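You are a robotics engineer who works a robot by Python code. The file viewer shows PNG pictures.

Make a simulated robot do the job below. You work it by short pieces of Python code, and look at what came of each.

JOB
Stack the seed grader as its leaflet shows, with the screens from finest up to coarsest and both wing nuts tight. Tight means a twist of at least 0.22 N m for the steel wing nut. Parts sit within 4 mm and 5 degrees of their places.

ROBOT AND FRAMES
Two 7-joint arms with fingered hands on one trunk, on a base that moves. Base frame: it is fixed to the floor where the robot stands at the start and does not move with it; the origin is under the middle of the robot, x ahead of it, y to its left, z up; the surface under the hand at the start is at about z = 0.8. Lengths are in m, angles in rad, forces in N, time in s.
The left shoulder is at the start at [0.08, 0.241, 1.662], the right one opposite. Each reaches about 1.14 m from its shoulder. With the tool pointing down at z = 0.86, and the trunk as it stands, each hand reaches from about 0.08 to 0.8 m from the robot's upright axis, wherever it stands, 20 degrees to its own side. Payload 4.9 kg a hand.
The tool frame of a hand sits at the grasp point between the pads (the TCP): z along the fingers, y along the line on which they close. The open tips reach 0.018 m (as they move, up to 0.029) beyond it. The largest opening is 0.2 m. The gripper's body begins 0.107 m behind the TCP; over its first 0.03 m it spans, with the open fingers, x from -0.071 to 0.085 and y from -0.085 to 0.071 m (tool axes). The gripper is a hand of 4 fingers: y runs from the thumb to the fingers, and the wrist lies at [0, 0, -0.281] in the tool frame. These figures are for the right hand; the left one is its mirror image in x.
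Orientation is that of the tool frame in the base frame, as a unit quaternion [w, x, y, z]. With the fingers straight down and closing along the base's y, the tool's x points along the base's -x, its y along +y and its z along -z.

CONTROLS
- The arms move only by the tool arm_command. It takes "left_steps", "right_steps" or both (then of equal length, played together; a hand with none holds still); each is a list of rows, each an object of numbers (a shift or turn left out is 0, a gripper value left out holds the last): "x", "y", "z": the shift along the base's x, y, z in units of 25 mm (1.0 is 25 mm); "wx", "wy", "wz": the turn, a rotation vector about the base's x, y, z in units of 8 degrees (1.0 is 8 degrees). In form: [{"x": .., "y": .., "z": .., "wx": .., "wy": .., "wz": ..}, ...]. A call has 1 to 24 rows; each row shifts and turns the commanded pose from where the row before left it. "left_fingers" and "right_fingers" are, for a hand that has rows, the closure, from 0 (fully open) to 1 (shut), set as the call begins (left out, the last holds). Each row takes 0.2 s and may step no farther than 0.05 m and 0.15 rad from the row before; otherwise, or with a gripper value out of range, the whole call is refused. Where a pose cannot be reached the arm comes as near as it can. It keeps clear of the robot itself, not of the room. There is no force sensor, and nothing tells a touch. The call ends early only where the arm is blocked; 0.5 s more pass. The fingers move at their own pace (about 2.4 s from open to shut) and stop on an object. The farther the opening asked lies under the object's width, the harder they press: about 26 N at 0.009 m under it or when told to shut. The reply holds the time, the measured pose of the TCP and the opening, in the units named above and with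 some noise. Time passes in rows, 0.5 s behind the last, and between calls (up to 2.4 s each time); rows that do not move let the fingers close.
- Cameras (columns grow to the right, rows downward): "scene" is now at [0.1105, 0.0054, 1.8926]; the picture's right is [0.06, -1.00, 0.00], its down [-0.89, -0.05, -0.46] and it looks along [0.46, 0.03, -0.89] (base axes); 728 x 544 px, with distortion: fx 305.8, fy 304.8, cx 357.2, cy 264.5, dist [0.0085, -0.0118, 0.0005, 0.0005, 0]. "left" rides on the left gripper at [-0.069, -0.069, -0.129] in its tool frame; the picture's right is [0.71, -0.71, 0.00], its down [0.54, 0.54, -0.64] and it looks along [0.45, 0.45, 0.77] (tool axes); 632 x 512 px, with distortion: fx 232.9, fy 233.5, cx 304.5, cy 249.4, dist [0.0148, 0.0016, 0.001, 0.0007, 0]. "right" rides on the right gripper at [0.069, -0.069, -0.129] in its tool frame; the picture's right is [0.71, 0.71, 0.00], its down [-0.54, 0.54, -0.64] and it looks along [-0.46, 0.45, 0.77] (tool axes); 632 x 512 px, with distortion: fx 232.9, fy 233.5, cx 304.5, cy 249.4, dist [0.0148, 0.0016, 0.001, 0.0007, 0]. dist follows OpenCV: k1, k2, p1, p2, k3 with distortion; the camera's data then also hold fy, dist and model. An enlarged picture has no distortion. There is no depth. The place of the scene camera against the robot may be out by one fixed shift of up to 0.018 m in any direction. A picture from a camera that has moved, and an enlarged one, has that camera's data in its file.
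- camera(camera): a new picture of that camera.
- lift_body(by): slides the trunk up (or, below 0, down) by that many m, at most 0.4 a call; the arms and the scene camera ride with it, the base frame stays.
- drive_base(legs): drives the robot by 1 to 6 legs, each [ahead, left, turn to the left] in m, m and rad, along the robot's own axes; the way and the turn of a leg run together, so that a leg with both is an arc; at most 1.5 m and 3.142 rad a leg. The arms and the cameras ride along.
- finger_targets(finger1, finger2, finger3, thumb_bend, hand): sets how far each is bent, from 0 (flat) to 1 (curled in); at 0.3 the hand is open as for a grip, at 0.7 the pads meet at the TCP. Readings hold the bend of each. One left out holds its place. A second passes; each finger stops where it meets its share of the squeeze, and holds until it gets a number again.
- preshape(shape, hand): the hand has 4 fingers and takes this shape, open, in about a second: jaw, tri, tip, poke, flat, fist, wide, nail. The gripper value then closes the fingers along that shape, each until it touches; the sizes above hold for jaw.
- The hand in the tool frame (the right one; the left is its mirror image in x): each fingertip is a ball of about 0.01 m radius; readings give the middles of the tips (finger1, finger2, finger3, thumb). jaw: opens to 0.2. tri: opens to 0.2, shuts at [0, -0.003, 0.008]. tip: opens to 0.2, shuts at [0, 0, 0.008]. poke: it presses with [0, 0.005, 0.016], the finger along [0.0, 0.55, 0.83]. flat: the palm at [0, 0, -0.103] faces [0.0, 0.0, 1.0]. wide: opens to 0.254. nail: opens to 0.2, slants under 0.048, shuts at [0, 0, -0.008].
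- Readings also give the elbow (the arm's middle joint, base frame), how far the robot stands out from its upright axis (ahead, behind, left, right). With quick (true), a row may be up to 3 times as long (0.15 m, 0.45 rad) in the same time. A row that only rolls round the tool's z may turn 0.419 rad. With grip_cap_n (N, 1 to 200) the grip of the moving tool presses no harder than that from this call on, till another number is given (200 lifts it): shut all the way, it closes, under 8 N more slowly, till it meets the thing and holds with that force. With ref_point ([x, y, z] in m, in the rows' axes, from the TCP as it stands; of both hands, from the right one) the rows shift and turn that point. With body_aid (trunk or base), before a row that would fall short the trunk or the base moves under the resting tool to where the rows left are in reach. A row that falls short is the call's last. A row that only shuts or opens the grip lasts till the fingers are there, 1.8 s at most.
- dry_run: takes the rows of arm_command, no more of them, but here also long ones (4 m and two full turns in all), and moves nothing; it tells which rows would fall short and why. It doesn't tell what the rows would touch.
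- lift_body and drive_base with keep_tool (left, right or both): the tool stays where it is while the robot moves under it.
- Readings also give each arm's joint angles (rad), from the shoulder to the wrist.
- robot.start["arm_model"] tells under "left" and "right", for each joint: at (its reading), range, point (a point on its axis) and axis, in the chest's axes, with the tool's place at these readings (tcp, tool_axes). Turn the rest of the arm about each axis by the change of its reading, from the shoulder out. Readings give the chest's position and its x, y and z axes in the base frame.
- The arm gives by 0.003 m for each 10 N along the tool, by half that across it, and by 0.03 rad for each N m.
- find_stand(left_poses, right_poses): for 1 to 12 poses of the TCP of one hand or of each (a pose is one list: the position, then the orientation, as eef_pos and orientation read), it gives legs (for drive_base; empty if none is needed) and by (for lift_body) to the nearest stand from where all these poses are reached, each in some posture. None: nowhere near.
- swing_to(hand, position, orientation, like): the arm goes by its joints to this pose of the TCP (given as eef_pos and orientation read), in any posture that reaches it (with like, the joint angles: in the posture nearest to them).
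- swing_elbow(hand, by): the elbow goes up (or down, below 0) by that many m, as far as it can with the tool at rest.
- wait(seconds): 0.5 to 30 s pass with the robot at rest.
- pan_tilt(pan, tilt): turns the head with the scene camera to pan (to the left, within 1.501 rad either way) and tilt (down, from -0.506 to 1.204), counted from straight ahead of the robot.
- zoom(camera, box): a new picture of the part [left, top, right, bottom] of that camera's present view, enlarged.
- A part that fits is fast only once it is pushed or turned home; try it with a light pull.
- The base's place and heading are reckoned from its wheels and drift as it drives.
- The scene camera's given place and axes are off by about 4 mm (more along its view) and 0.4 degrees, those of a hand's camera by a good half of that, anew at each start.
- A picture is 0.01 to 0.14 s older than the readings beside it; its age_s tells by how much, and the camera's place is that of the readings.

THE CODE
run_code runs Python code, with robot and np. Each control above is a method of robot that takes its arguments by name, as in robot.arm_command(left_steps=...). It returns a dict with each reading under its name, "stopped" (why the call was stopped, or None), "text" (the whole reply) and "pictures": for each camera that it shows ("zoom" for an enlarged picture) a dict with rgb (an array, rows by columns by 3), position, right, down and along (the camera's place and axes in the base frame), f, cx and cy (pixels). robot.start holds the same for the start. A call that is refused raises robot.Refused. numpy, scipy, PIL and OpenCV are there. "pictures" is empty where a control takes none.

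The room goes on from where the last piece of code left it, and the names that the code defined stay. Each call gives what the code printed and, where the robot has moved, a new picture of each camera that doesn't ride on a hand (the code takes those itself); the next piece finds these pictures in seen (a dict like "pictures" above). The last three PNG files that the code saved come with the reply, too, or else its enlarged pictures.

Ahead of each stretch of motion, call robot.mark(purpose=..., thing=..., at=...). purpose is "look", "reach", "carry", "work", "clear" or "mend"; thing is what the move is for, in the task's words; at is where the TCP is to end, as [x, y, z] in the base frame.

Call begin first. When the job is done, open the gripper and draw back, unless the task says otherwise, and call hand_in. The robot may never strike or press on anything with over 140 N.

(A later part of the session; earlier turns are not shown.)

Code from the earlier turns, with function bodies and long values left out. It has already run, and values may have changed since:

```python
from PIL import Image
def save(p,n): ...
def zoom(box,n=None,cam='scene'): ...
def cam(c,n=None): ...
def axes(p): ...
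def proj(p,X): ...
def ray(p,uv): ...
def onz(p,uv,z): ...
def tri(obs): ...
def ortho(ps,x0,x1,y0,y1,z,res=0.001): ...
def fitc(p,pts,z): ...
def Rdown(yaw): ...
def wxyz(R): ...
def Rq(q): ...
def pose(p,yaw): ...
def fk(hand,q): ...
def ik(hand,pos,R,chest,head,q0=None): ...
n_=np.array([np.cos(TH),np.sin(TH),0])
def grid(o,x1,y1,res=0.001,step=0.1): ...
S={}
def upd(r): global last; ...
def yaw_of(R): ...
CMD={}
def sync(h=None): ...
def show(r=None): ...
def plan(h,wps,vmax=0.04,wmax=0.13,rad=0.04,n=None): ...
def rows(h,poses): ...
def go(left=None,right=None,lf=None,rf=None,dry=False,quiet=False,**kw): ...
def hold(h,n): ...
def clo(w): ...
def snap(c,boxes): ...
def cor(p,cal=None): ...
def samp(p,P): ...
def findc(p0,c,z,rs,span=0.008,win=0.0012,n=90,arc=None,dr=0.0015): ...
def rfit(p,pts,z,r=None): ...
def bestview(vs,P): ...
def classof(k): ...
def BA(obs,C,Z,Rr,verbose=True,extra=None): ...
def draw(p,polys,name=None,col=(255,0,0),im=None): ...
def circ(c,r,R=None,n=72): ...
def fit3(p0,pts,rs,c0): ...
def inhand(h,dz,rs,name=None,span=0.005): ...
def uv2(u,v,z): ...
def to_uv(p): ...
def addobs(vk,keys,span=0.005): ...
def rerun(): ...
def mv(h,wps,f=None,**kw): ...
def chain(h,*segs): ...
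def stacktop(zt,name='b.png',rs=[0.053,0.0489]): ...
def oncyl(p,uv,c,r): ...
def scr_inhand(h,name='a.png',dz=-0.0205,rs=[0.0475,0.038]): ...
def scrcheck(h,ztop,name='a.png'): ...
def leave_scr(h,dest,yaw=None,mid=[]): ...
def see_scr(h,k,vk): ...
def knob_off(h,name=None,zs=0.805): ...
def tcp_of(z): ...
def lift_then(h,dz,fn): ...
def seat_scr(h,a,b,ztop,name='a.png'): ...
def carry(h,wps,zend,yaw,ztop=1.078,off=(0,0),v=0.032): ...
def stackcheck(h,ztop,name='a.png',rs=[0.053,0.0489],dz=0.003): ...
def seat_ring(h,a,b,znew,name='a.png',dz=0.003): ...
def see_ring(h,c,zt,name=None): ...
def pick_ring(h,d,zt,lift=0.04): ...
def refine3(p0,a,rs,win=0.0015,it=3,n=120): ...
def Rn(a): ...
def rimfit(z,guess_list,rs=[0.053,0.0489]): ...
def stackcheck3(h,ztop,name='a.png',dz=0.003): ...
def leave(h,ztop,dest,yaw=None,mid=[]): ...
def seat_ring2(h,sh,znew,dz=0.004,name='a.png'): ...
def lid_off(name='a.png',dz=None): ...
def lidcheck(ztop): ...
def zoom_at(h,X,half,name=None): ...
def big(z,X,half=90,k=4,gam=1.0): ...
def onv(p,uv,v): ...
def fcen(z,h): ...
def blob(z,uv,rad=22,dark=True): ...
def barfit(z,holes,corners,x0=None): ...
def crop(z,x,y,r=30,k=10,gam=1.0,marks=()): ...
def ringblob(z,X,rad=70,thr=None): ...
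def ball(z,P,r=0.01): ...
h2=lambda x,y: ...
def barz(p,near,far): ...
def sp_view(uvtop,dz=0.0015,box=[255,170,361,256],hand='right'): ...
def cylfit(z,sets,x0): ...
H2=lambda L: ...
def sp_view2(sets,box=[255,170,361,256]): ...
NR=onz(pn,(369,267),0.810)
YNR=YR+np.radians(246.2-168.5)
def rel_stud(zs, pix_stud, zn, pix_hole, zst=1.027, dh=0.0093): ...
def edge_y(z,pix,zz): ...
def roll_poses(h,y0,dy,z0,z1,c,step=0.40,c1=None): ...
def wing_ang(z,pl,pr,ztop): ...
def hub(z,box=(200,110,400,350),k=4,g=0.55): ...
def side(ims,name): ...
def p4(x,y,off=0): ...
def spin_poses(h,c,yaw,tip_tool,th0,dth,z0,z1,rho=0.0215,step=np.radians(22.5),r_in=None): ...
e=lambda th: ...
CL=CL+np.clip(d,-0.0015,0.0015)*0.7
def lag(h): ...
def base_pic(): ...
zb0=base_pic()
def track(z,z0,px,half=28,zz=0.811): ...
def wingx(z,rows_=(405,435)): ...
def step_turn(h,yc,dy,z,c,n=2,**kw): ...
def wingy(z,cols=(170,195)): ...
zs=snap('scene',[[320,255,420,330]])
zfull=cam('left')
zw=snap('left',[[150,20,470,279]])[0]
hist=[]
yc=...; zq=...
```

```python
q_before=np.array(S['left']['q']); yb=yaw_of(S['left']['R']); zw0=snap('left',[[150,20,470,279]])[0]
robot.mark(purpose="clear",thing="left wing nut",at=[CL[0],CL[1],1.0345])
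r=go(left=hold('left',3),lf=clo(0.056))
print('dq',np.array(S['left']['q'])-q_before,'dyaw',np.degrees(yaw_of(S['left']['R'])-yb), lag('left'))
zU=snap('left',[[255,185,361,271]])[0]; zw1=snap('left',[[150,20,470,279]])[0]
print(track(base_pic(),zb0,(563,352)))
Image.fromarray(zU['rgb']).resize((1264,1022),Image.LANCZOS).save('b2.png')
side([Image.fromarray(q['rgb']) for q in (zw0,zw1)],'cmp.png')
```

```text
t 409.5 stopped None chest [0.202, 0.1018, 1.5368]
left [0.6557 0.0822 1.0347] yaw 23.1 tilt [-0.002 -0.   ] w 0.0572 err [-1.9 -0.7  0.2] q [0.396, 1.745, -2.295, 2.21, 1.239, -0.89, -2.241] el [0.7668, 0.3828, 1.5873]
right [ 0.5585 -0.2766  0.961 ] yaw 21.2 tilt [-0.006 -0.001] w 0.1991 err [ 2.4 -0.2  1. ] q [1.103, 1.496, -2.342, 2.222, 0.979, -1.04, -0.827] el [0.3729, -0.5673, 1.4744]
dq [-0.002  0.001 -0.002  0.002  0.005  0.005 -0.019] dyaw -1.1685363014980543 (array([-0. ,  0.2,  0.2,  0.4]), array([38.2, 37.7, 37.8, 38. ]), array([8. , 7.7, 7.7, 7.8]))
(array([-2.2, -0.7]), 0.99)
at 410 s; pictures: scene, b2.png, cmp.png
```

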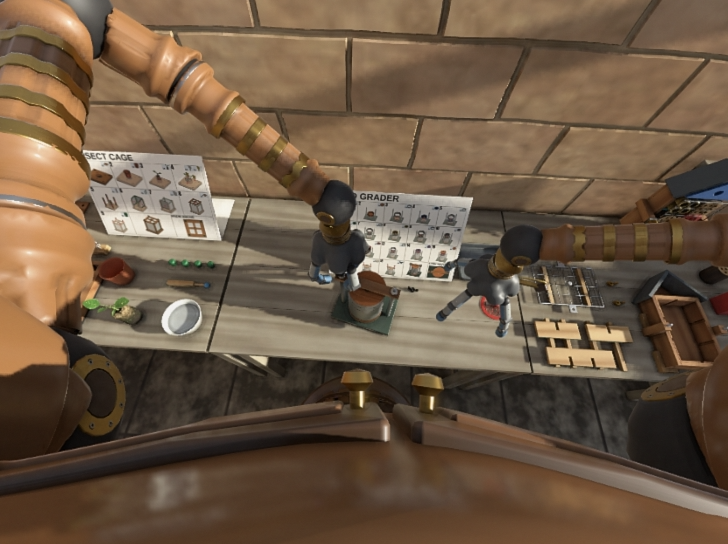

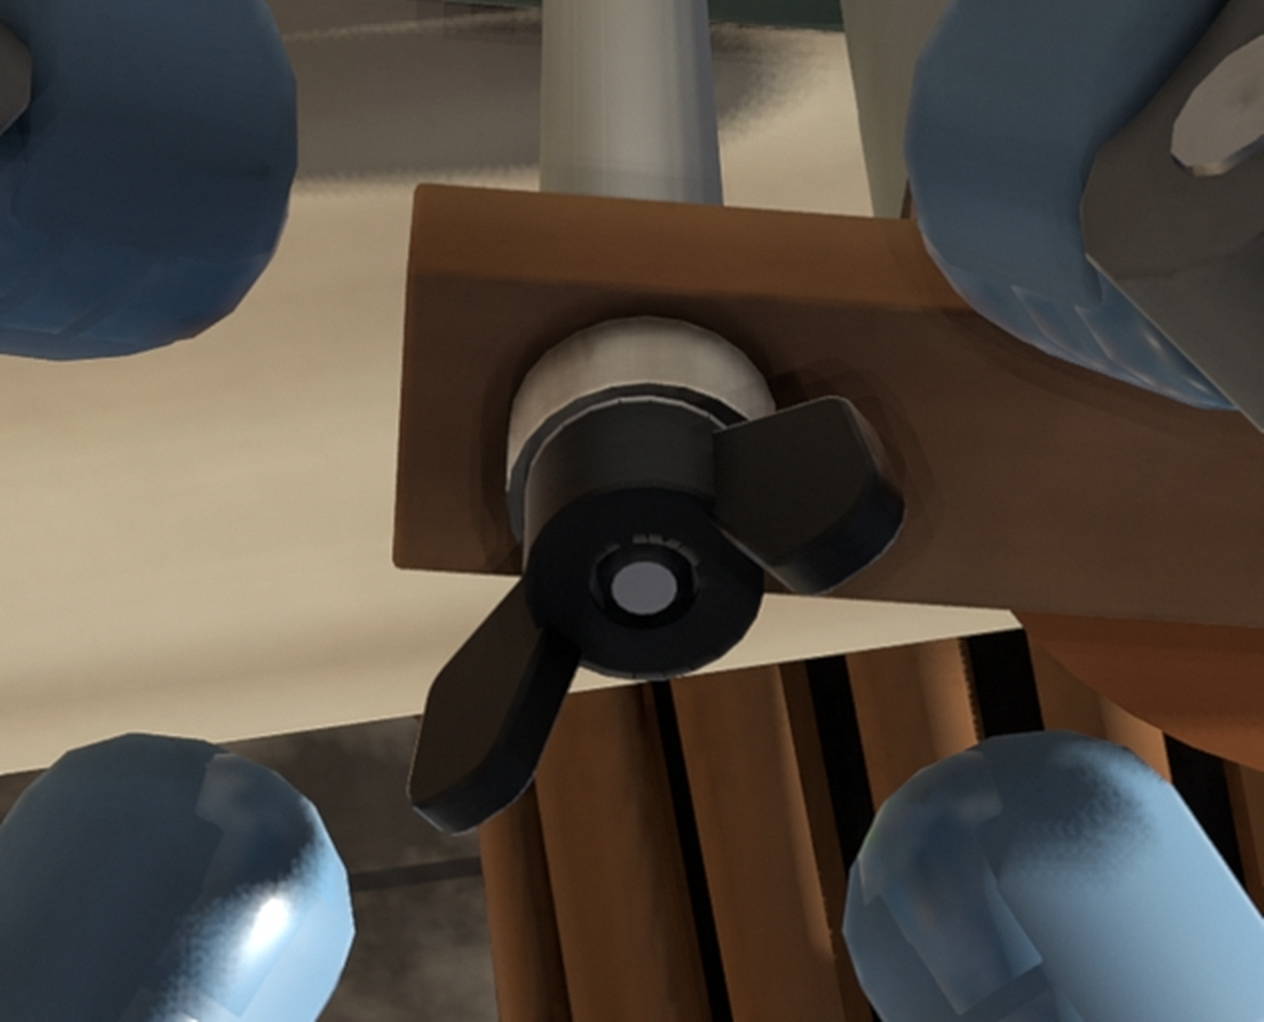

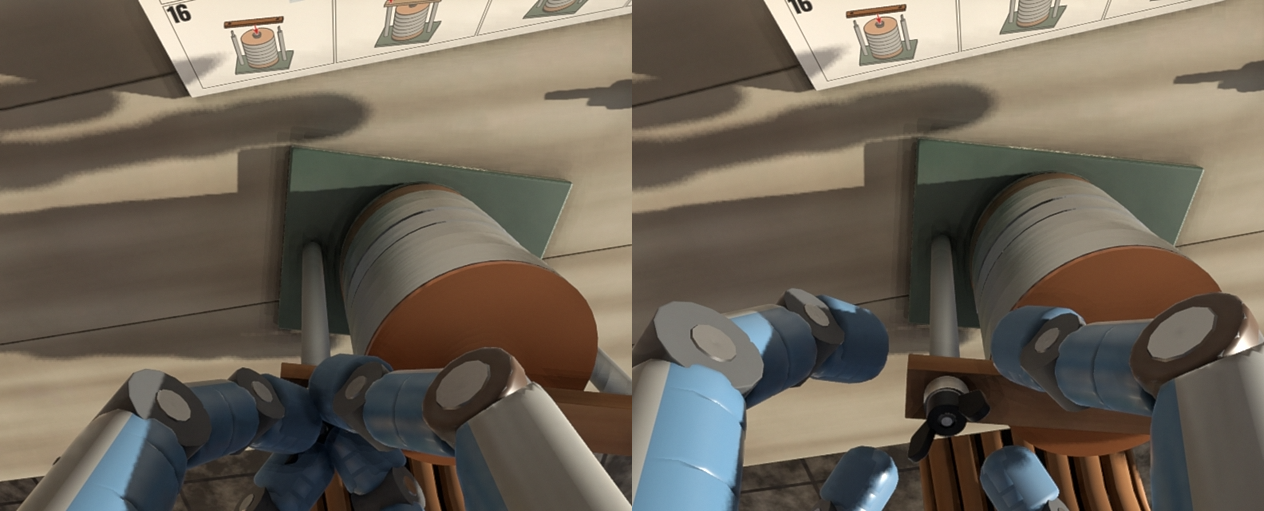

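```python
zr=zoom_at('right',np.r_[NR[:2],0.808],45); Image.fromarray(zr['rgb']).resize((1264,1022),Image.LANCZOS).save('b2.png')
print(proj(cor(zr),np.r_[NR[:2],0.811])*2, np.degrees(YNR), to_uv(NR), to_uv(CMD['right'][0]))
pl=CMD['left'][0]
PL=plan('left',[(np.r_[pl[:2],1.075],yc),(uv2(0.56,0.34,1.11),yc+np.radians(80)),(uv2(0.50,0.43,1.12),yc+np.radians(150))],vmax=0.04,wmax=0.145)
un,vn=to_uv(NR)[:2]
PR=plan('right',[(uv2(un-0.03,vn-0.04,0.90),None),(np.r_[NR[:2]-0.004*n_[:2],0.862],None)],vmax=0.03)
PR=hold('right',len(PL)-len(PR))+PR if len(PL)>len(PR) else PR
print(len(PL),len(PR))
go(left=PL,right=PR,dry=True)
```

```text
[629.3588 542.4239] 21.200737051724367 [ 0.6815 -0.0174] [ 0.6  -0.16]
21 21
21 left hand would fall short: row 14, 15, 16, 17, 18, 19, 20 (row 14: joint 4 at its end (1 is at the shoulder); short by 0.007 m and 0.07 rad; the last pose is in reach with the trunk moved by 0.1 m; with body_aid the robot looks for a place from which the rows are in reach)
left fingertips at the last pose, as now bent (base frame): [[0.536, 0.326, 1.112], [0.57, 0.284, 1.112], [0.612, 0.317, 1.112], [0.579, 0.359, 1.112]]
right fingertips at the last pose, as now bent (base frame): [[0.56, -0.192, 0.856], [0.622, -0.049, 0.855], [0.764, -0.112, 0.855], [0.702, -0.253, 0.855]]
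at 410 s; pictures: scene, b2.png
```

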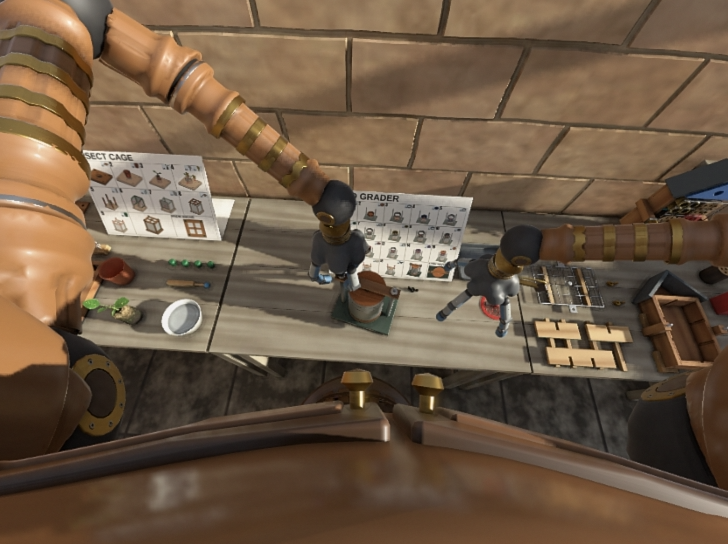

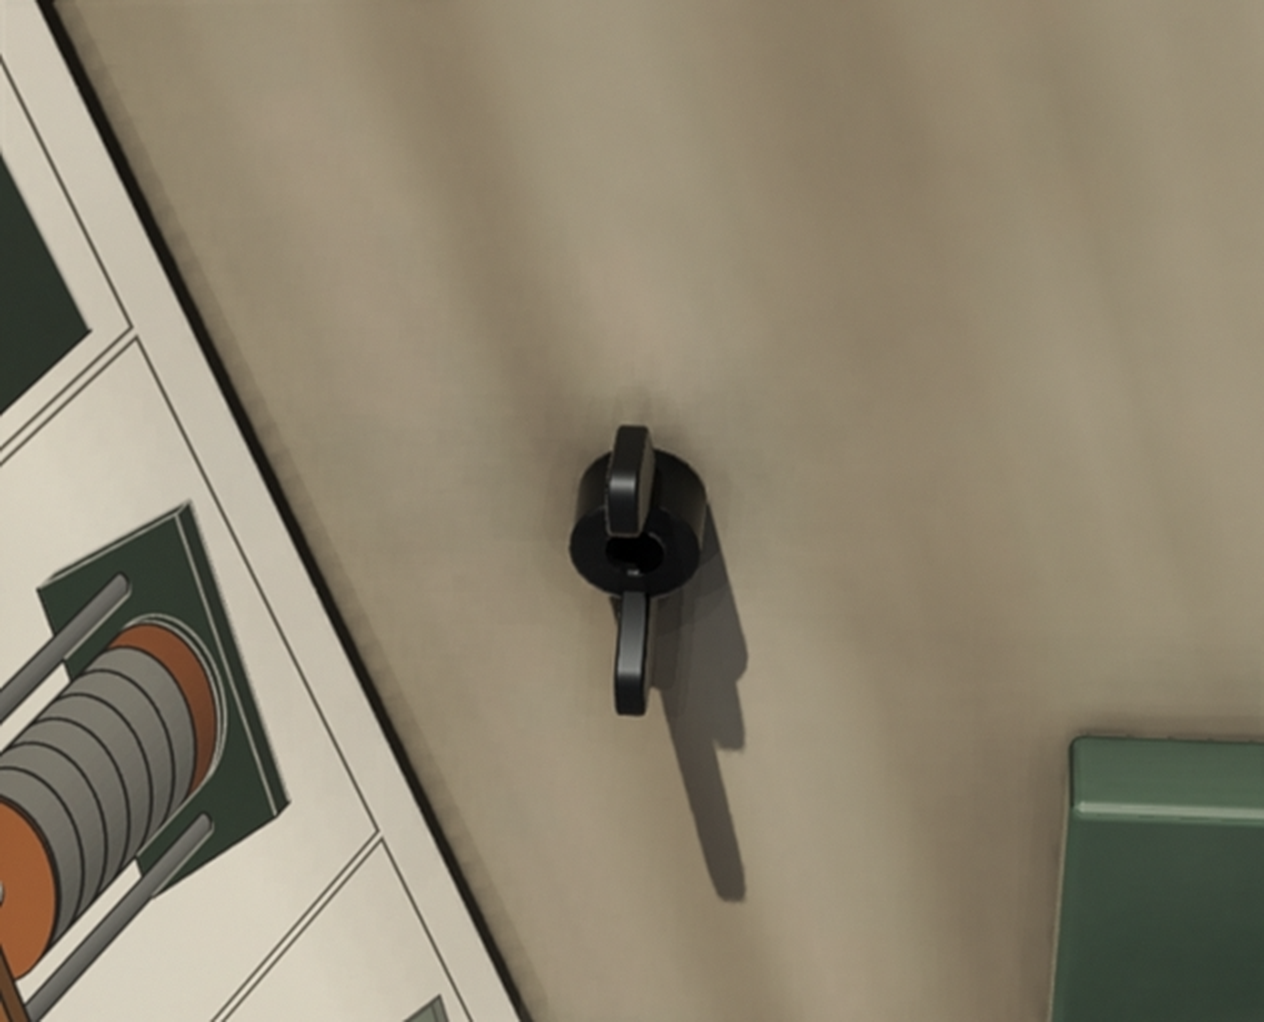

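```python
PL=plan('left',[(np.r_[pl[:2],1.075],yc),(uv2(0.59,0.34,1.095),yc+np.radians(70)),(uv2(0.56,0.47,1.09),yc+np.radians(140))],vmax=0.04,wmax=0.145)
PR=plan('right',[(uv2(un-0.03,vn-0.04,0.90),None),(np.r_[NR[:2]-0.004*n_[:2],0.862],None)],vmax=0.03)
PR=hold('right',len(PL)-len(PR))+PR
print(len(PL),len(PR))
a=robot.dry_run(left_steps=rows('left',PL),right_steps=rows('right',PR))['text']; print(a)
if 'every row is in reach' in a:
    robot.mark(purpose="reach",thing="right wing nut",at=[NR[0],NR[1],0.862])
    r=go(left=PL,right=PR,rf=clo(0.032),grip_cap_n=200)
    zr=zoom_at('right',np.r_[NR[:2],0.815],53); Image.fromarray(zr['rgb']).resize((1264,1022),Image.LANCZOS).save('b2.png')
    cam('right','r.png')
```

```text
19 19
every row is in reach
left fingertips at the last pose, as now bent (base frame): [[0.604, 0.36, 1.082], [0.63, 0.312, 1.082], [0.677, 0.338, 1.082], [0.652, 0.385, 1.082]]
right fingertips at the last pose, as now bent (base frame): [[0.56, -0.192, 0.856], [0.622, -0.049, 0.855], [0.764, -0.112, 0.855], [0.702, -0.253, 0.855]]
t 414.4 stopped None chest [0.2024, 0.1046, 1.5364]
left [0.6409 0.3499 1.0904] yaw 163.1 tilt [0.003 0.004] w 0.0572 err [-1.6  1.   0.4] q [1.269, 1.728, -2.192, 2.492, 1.138, -1.08, -0.38] el [0.5651, 0.6969, 1.5805]
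right [ 0.6623 -0.1512  0.8637] yaw 21.2 tilt [-0.008  0.   ] w 0.0314 err [1.9 0.9 1.7] q [0.754, 1.223, -2.244, 1.855, 0.984, -1.087, -0.766] el [0.4891, -0.4661, 1.3605]
at 414 s; pictures: scene, b2.png, r.png
```

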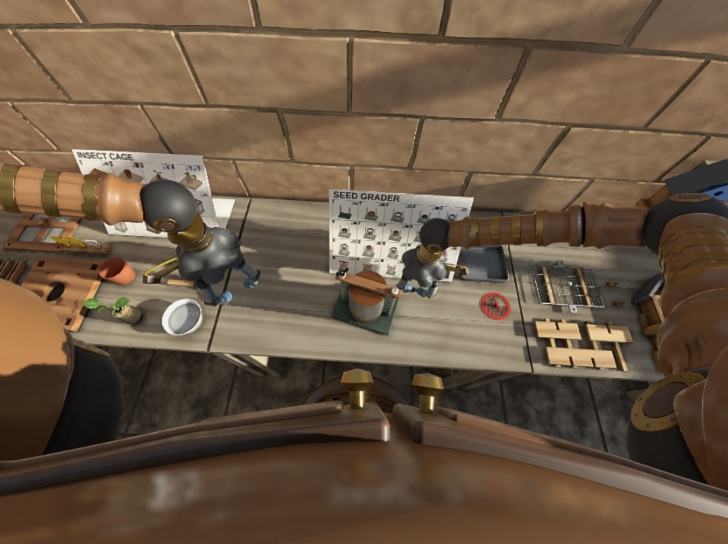

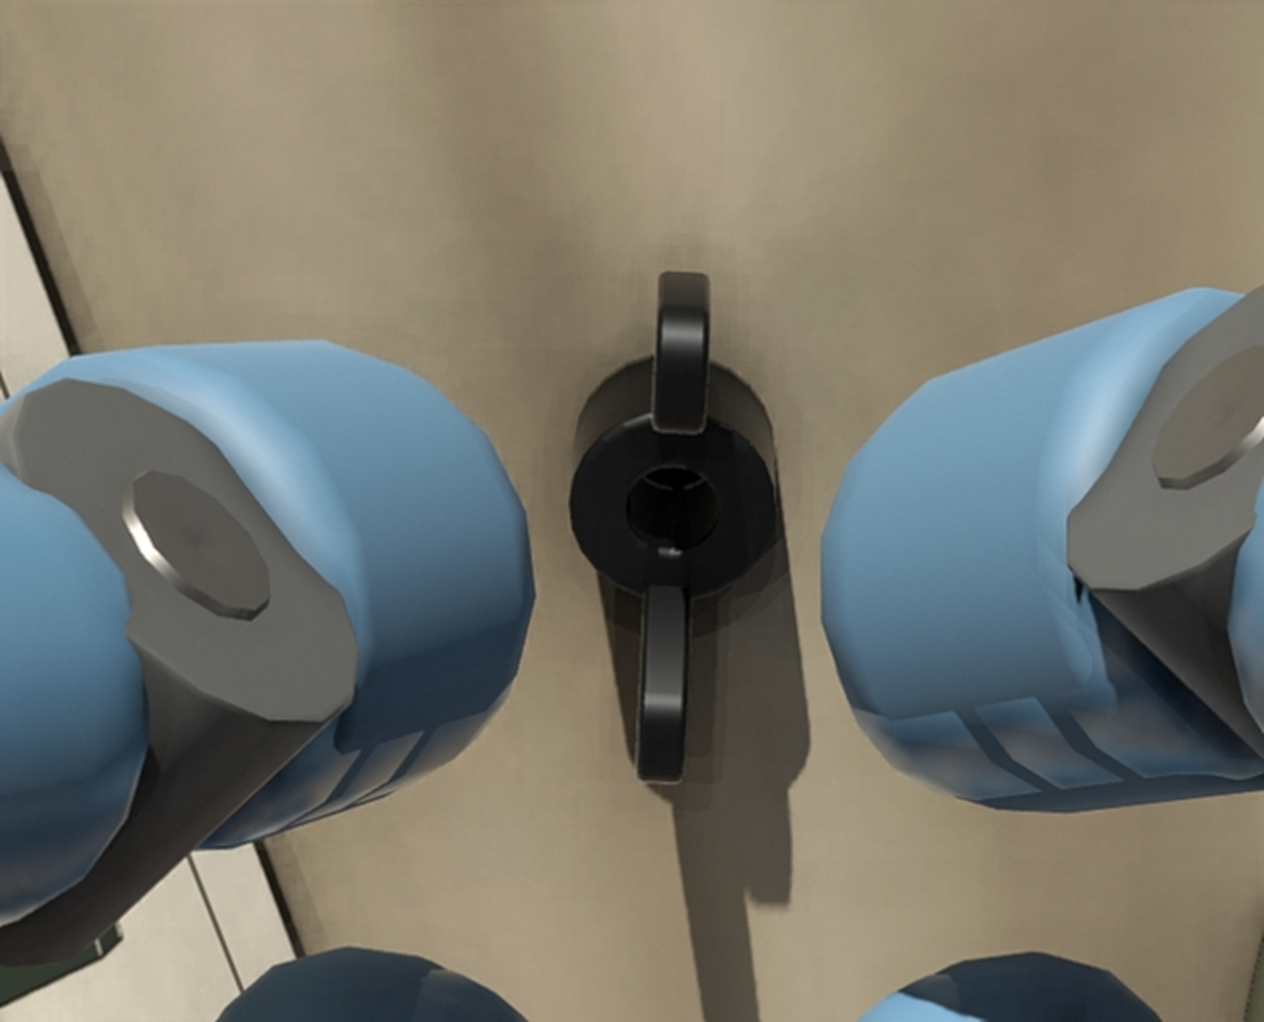

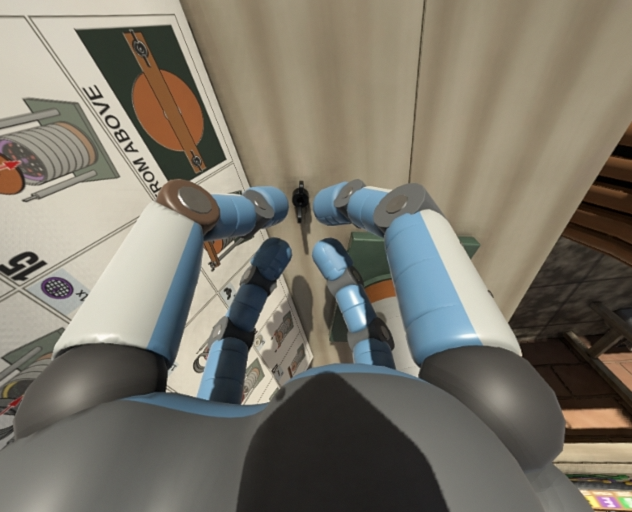

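```python
X=onz(cor(zr),[h2(673,508)],0.8112); d=(X-fcen(zr,'right'))[:2]; print(X,d*1000,tcp_of(zr))
print(wing_ang(zr,(682,365),(662,760),0.8185), np.degrees(np.arctan2(*cor(zr)['down'][1::-1])))
c=CMD['right'][0][:2]+d
robot.mark(purpose="reach",thing="right wing nut",at=[c[0],c[1],0.819])
r=mv('right',[(np.r_[c,0.838],None),(np.r_[c,0.8185],None)],vmax=0.012)
print(lag('right'))
zr=zoom_at('right',np.r_[NR[:2],0.811],53); print(tcp_of(zr)); Image.fromarray(zr['rgb']).resize((1264,1022),Image.LANCZOS).save('b2.png')
```

```text
[ 0.6623 -0.1514  0.8112] [-0.0296 -2.4702] [ 0.6609 -0.1503  0.8636]
(np.float64(63.14201276131535), np.float64(0.030985767080457752)) 66.39823363889111
t 415.9 stopped None chest [0.2019, 0.1049, 1.543]
left [0.6402 0.3484 1.0907] yaw 163.1 tilt [0.003 0.004] w 0.0572 err [-2.3 -0.5  0.7] q [1.265, 1.714, -2.208, 2.485, 1.121, -1.08, -0.377] el [0.5662, 0.6998, 1.5828]
right [ 0.661  -0.1525  0.8193] yaw 21.2 tilt [-0.008  0.   ] w 0.0316 err [0.6 2.1 0.8] q [0.735, 1.152, -2.283, 1.744, 0.944, -1.028, -0.798] el [0.4884, -0.4515, 1.3364]
(array([-0.2,  0.1, -0.1,  0.2]), array([24.7, 25.8, 25.1, 26.4]), array([7.7, 7.9, 7.3, 8.8]))
[ 0.6595 -0.1522  0.819 ]
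at 416 s; pictures: scene, b2.png
```

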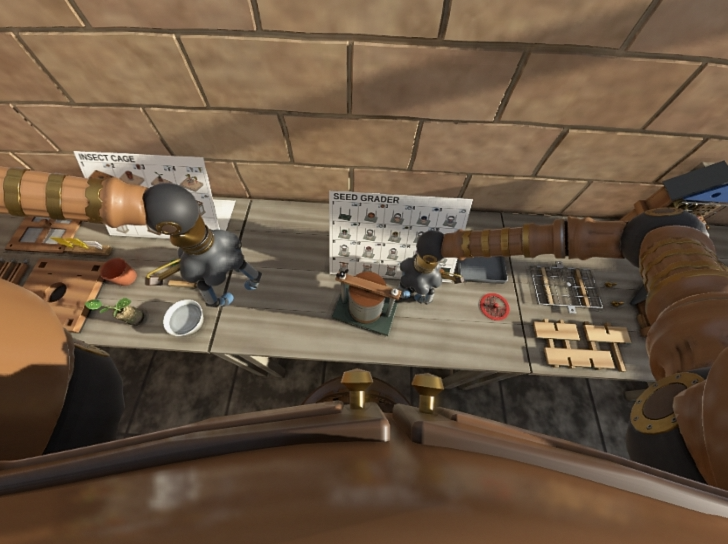

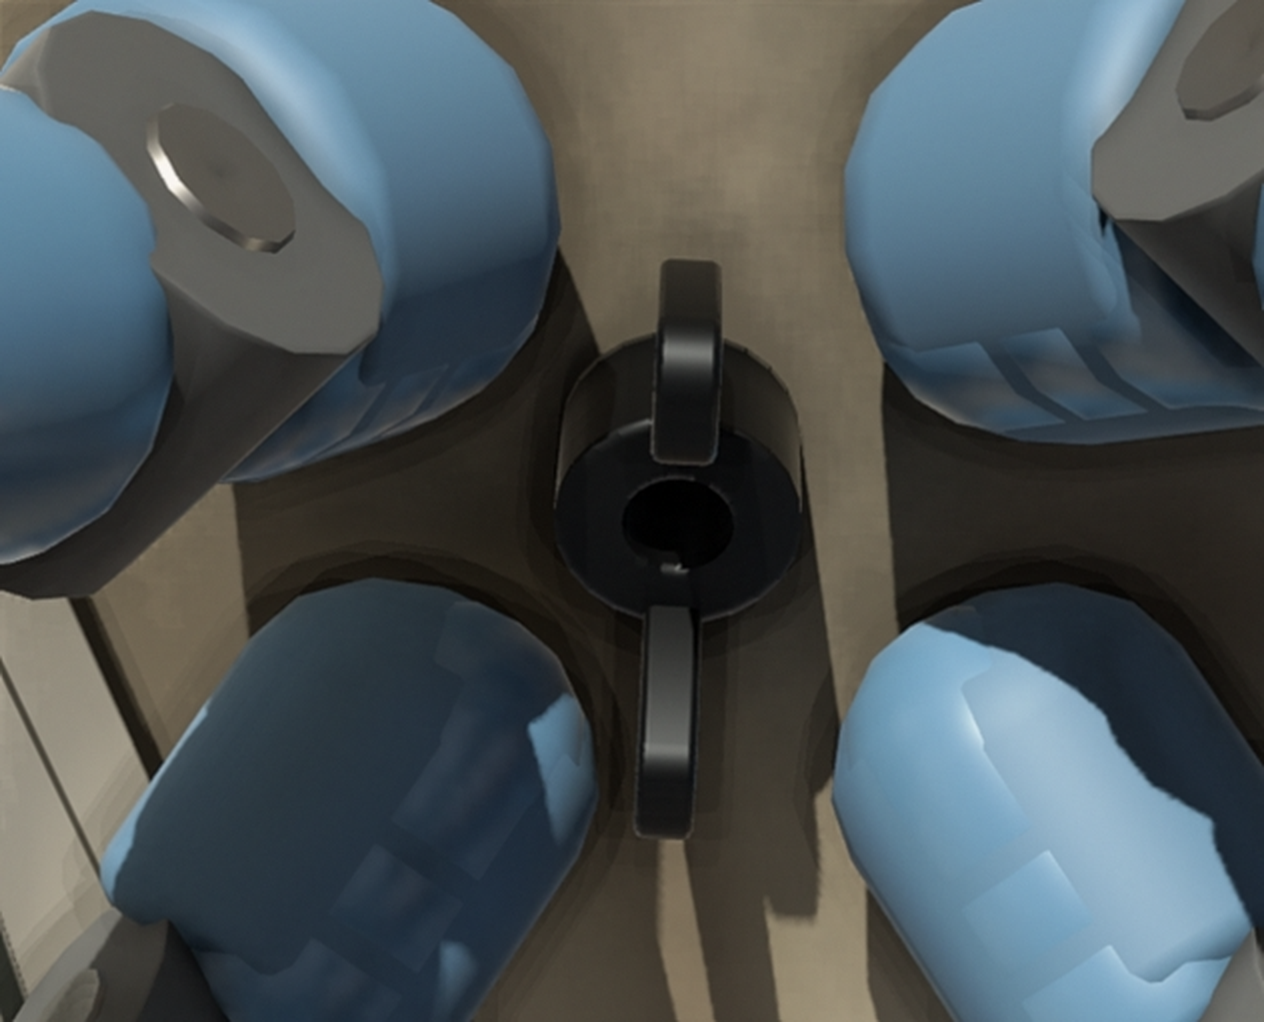

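```python
t=tcp_of(zr); X=onz(cor(zr),[h2(678,522)],t[2]-0.0095); d=(X-fcen(zr,'right'))[:2]; print(d*1000)
c=CMD['right'][0][:2]+np.clip(d,-0.0015,0.0015)
r=mv('right',[(np.r_[c,0.8160],None)],n=2,quiet=True); show()
r=go(right=hold('right',4),rf=clo(0.010),grip_cap_n=5)
print(lag('right'))
BR=[248,185,354,271]
zr=snap('right',[BR])[0]; print(tcp_of(zr)); Image.fromarray(zr['rgb']).resize((1264,1022),Image.LANCZOS).save('b2.png')
```

```text
[ 1.6631 -0.0187]
t 416.6 stopped None chest [0.201, 0.105, 1.5432]
left [0.6403 0.3485 1.0908] yaw 163.1 tilt [0.003 0.004] w 0.0572 err [-2.2 -0.4  0.8] q [1.265, 1.714, -2.206, 2.484, 1.121, -1.08, -0.377] el [0.5678, 0.6992, 1.5823]
right [ 0.6624 -0.1536  0.8192] yaw 21.2 tilt [-0.006 -0.001] w 0.0318 err [0.5 1.  3.2] q [0.731, 1.15, -2.279, 1.737, 0.946, -1.03, -0.798] el [0.4867, -0.4498, 1.3379]
t 417.7 stopped None chest [0.2014, 0.105, 1.5431]
left [0.6404 0.3485 1.0909] yaw 163.1 tilt [0.003 0.004] w 0.0572 err [-2.1 -0.4  0.9] q [1.265, 1.716, -2.206, 2.485, 1.121, -1.08, -0.377] el [0.5678, 0.6992, 1.5823]
right [ 0.6634 -0.153   0.8184] yaw 21.2 tilt [-0.004 -0.001] w 0.0176 err [1.5 1.6 2.4] q [0.731, 1.15, -2.279, 1.735, 0.946, -1.026, -0.801] el [0.4899, -0.4475, 1.3349]
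(array([-0.2, -0.3, -0.4, -0.2]), array([15.1, 15.4, 15.8, 16.6]), array([6.4, 6.2, 6.2, 7.5]))
[ 0.6635 -0.152   0.8196]
at 418 s; pictures: scene, b2.png
```

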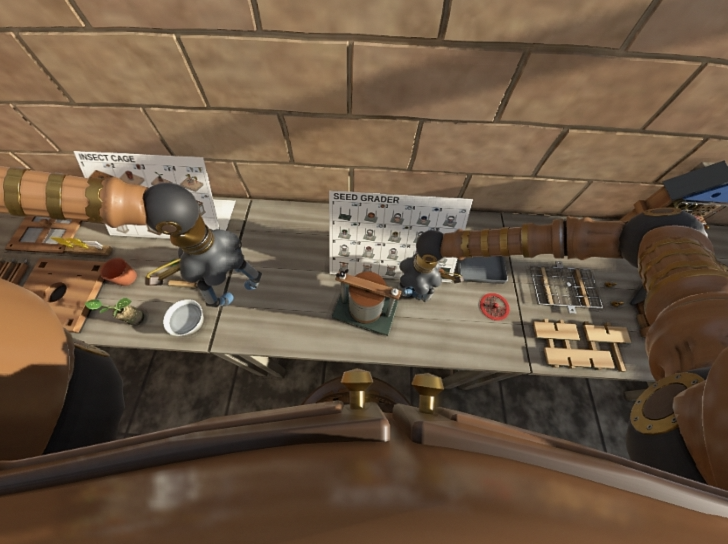

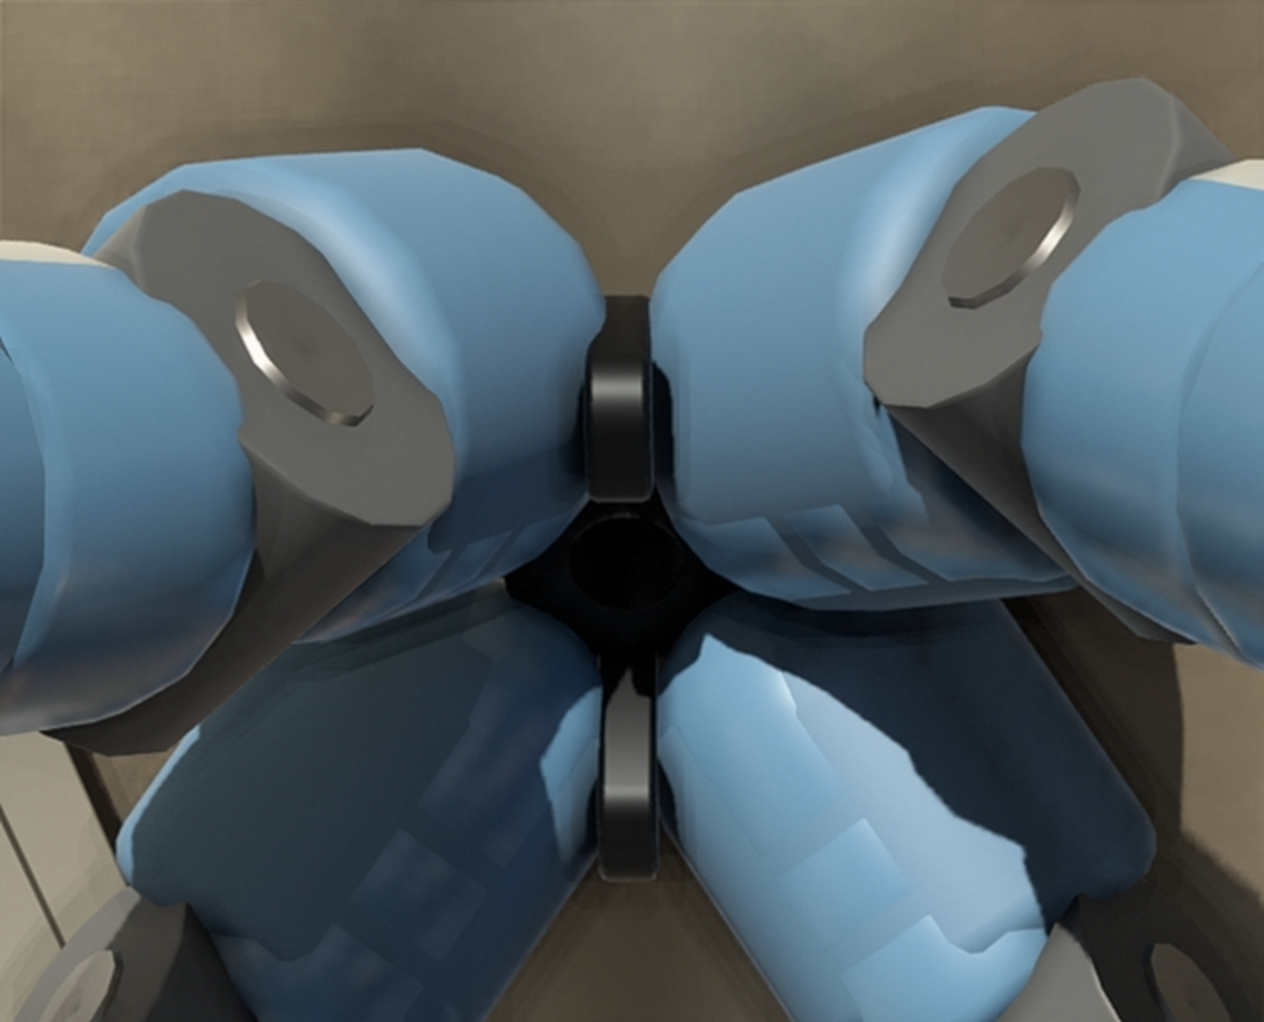

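```python
zR0=zr
STR2=np.array([0.5895,-0.0494,1.027])
robot.mark(purpose="carry",thing="right wing nut",at=[STR2[0],STR2[1],1.085])
p=CMD['right'][0].copy()
r=mv('right',[(p+[0,0,0.012],None),(p+[-0.002,0,0.03],None)],vmax=0.008)
print(lag('right'))
zr=snap('right',[BR])[0]; print(tcp_of(zr)); Image.fromarray(zr['rgb']).resize((1264,1022),Image.LANCZOS).save('b2.png')
zs=snap('scene',[[320,255,420,330]]); save(zs[0],'sc.png')
```

```text
t 419.0 stopped None chest [0.2013, 0.1056, 1.5429]
left [0.6406 0.3483 1.0908] yaw 163.1 tilt [0.003 0.004] w 0.0572 err [-1.9 -0.6  0.8] q [1.265, 1.716, -2.206, 2.485, 1.121, -1.08, -0.377] el [0.5678, 0.6992, 1.5823]
right [ 0.6606 -0.1538  0.8456] yaw 21.2 tilt [-0.004 -0.001] w 0.017 err [ 0.7  0.8 -0.4] q [0.752, 1.189, -2.264, 1.806, 0.96, -1.061, -0.784] el [0.4878, -0.4569, 1.3506]
(array([-0.2, -0.3,  0.5, -0.2]), array([15.1, 15.4, 15.6, 16.6]), array([6.4, 6.2, 6.3, 7.5]))
[ 0.6606 -0.1537  0.847 ]
at 419 s; pictures: scene, b2.png, sc.png
```

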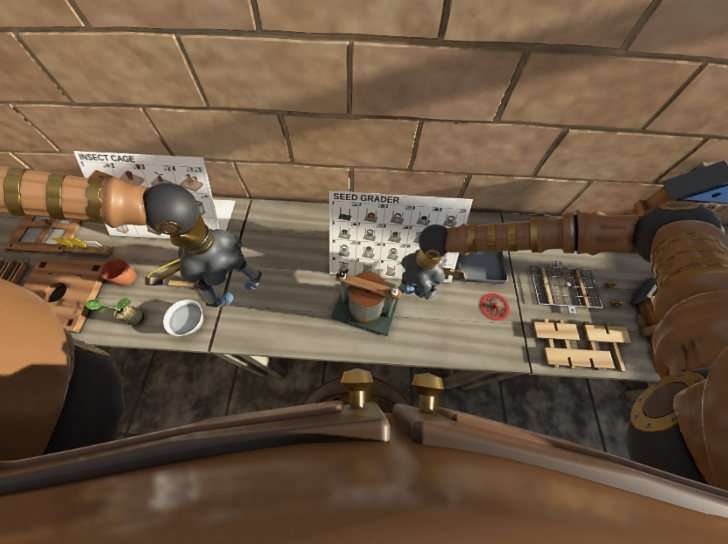

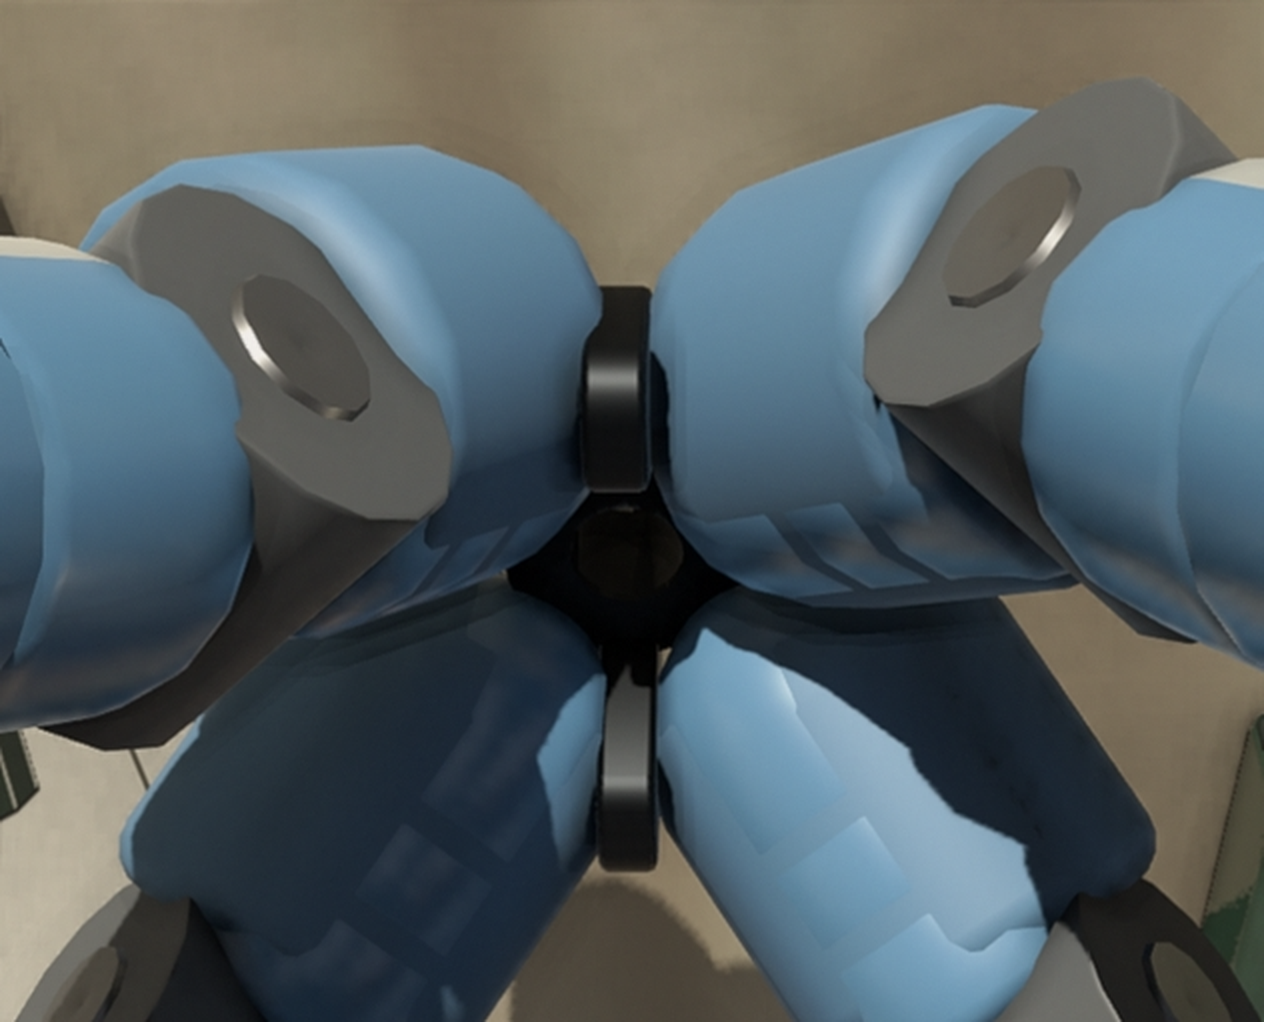

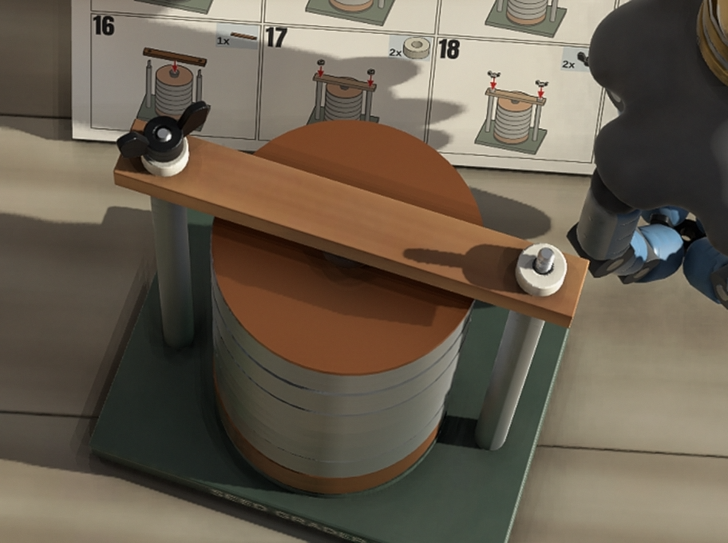

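```python
ps=cor(zs[0]); STR2=onz(ps,[(545,253)],1.027); print(STR2, onz(ps,[(164,133)],1.027))
p=CMD['right'][0].copy()
tgt=np.r_[STR2[:2]-[0.001,0.0005],1.088]
P=plan('right',[(np.r_[p[:2]+[-0.008,-0.006],0.95],None),(np.r_[p[:2]+[-0.018,0.004],1.07],np.radians(33)),(tgt+[0,0,0.003],np.radians(45)),(tgt,np.radians(45))],vmax=0.024)
a=robot.dry_run(right_steps=rows('right',P))['text']; print(len(P),a)
if 'every row is in reach' in a:
    r=go(right=P); print(lag('right'))
    zA=snap('right',[[248,165,354,251]])[0]; print(tcp_of(zA)); Image.fromarray(zA['rgb']).resize((1264,1022),Image.LANCZOS).save('b2.png')
```

```text
[ 0.5878 -0.0502  1.027 ] [0.6546 0.0809 1.027 ]
16 every row is in reach
right fingertips at the last pose, as now bent (base frame): [[0.578, -0.061, 1.083], [0.578, -0.04, 1.083], [0.6, -0.039, 1.082], [0.6, -0.062, 1.082]]
t 422.7 stopped None chest [0.2013, 0.1053, 1.5391]
left [0.6418 0.3504 1.0908] yaw 163.1 tilt [0.003 0.004] w 0.0572 err [-0.7  1.5  0.8] q [1.267, 1.723, -2.199, 2.491, 1.129, -1.082, -0.377] el [0.5678, 0.6993, 1.5826]
right [ 0.5875 -0.0508  1.0885] yaw 44.9 tilt [-0.003 -0.003] w 0.017 err [ 0.7 -0.1  0.5] q [0.62, 1.497, -2.014, 2.356, 1.194, -1.319, -0.754] el [0.5577, -0.4457, 1.4899]
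(array([-0.2, -0.3,  0.3, -0. ]), array([15.1, 15.4, 15.2, 14.9]), array([6.4, 6.2, 5.9, 7.2]))
[ 0.5872 -0.0501  1.0887]
at 423 s; pictures: scene, b2.png
```

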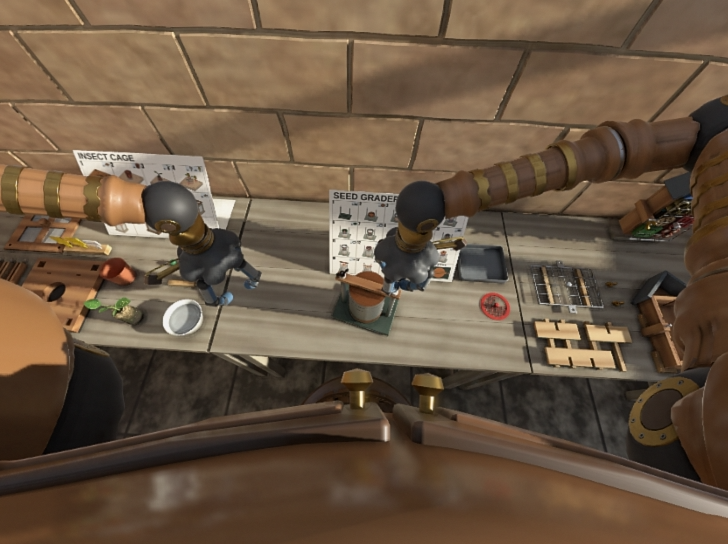

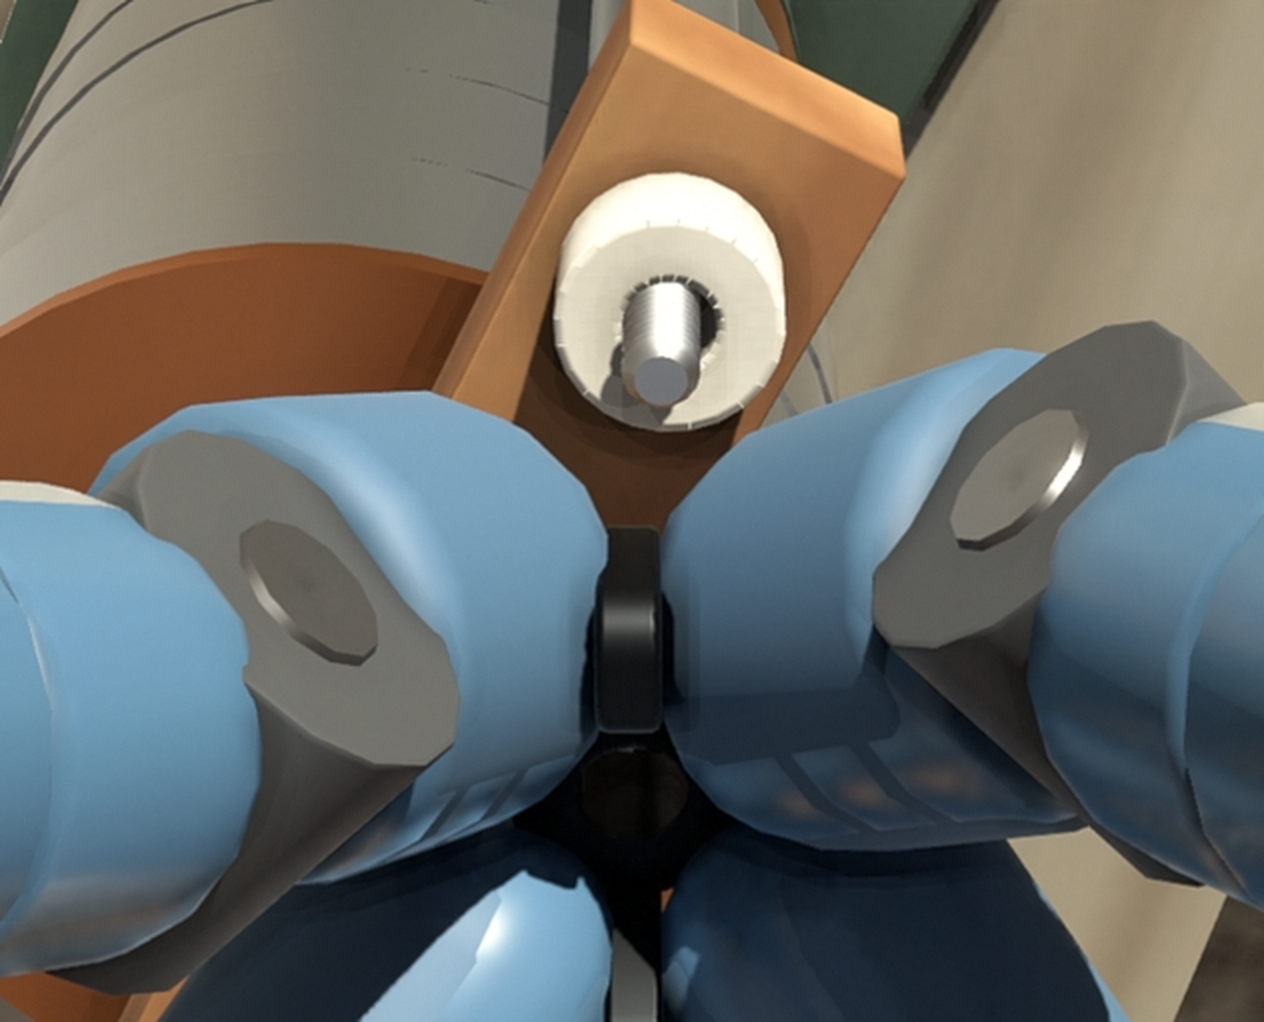

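```python
st,ho,d=rel_stud(zA,h2(661,380),zA,h2(633,793),dh=0.0098); print(st,ho,d)
c=np.r_[CMD['right'][0][:2]+d[:2]/1000,1.073]
yr0=np.radians(150)
P=plan('right',[(c,yr0)],wmax=0.14)
a=robot.dry_run(right_steps=rows('right',P))['text']; print(len(P),a)
if 'every row is in reach' in a:
    r=go(right=P); print(lag('right')); print([l for l in r['text'].split('\n') if 'allow' in l])
    zB=snap('right',[BR])[0]; print(tcp_of(zB)); Image.fromarray(zB['rgb']).resize((1264,1022),Image.LANCZOS).save('b2.png')
```

```text
[ 0.5866 -0.0488  1.027 ] [ 0.588  -0.0481  1.0789] [ -1.3831  -0.7118 -51.8545]
15 every row is in reach
right fingertips at the last pose, as now bent (base frame): [[0.6, -0.059, 1.068], [0.58, -0.065, 1.068], [0.574, -0.045, 1.068], [0.594, -0.039, 1.067]]
t 426.0 stopped None chest [0.2019, 0.1049, 1.5446]
left [0.6417 0.3507 1.0908] yaw 163.1 tilt [0.003 0.004] w 0.0572 err [-0.8  1.8  0.8] q [1.264, 1.71, -2.21, 2.484, 1.115, -1.082, -0.375] el [0.5711, 0.7011, 1.5833]
right [ 0.5872 -0.0515  1.0738] yaw 150.3 tilt [ 0.006 -0.002] w 0.0169 err [ 1.7 -0.1  0.8] q [0.463, 1.719, -2.213, 2.342, 1.19, -1.018, -2.452] el [0.5998, -0.3952, 1.5853]
(array([-0. , -0.3,  0.3,  0.2]), array([14. , 15.4, 15.2, 15. ]), array([6.8, 6.2, 5.9, 6. ]))
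["right joints allow a turn about the tool's z of: [5.934, -0.698]"]
[ 0.5871 -0.0504  1.0755]
at 426 s; pictures: scene, b2.png
```

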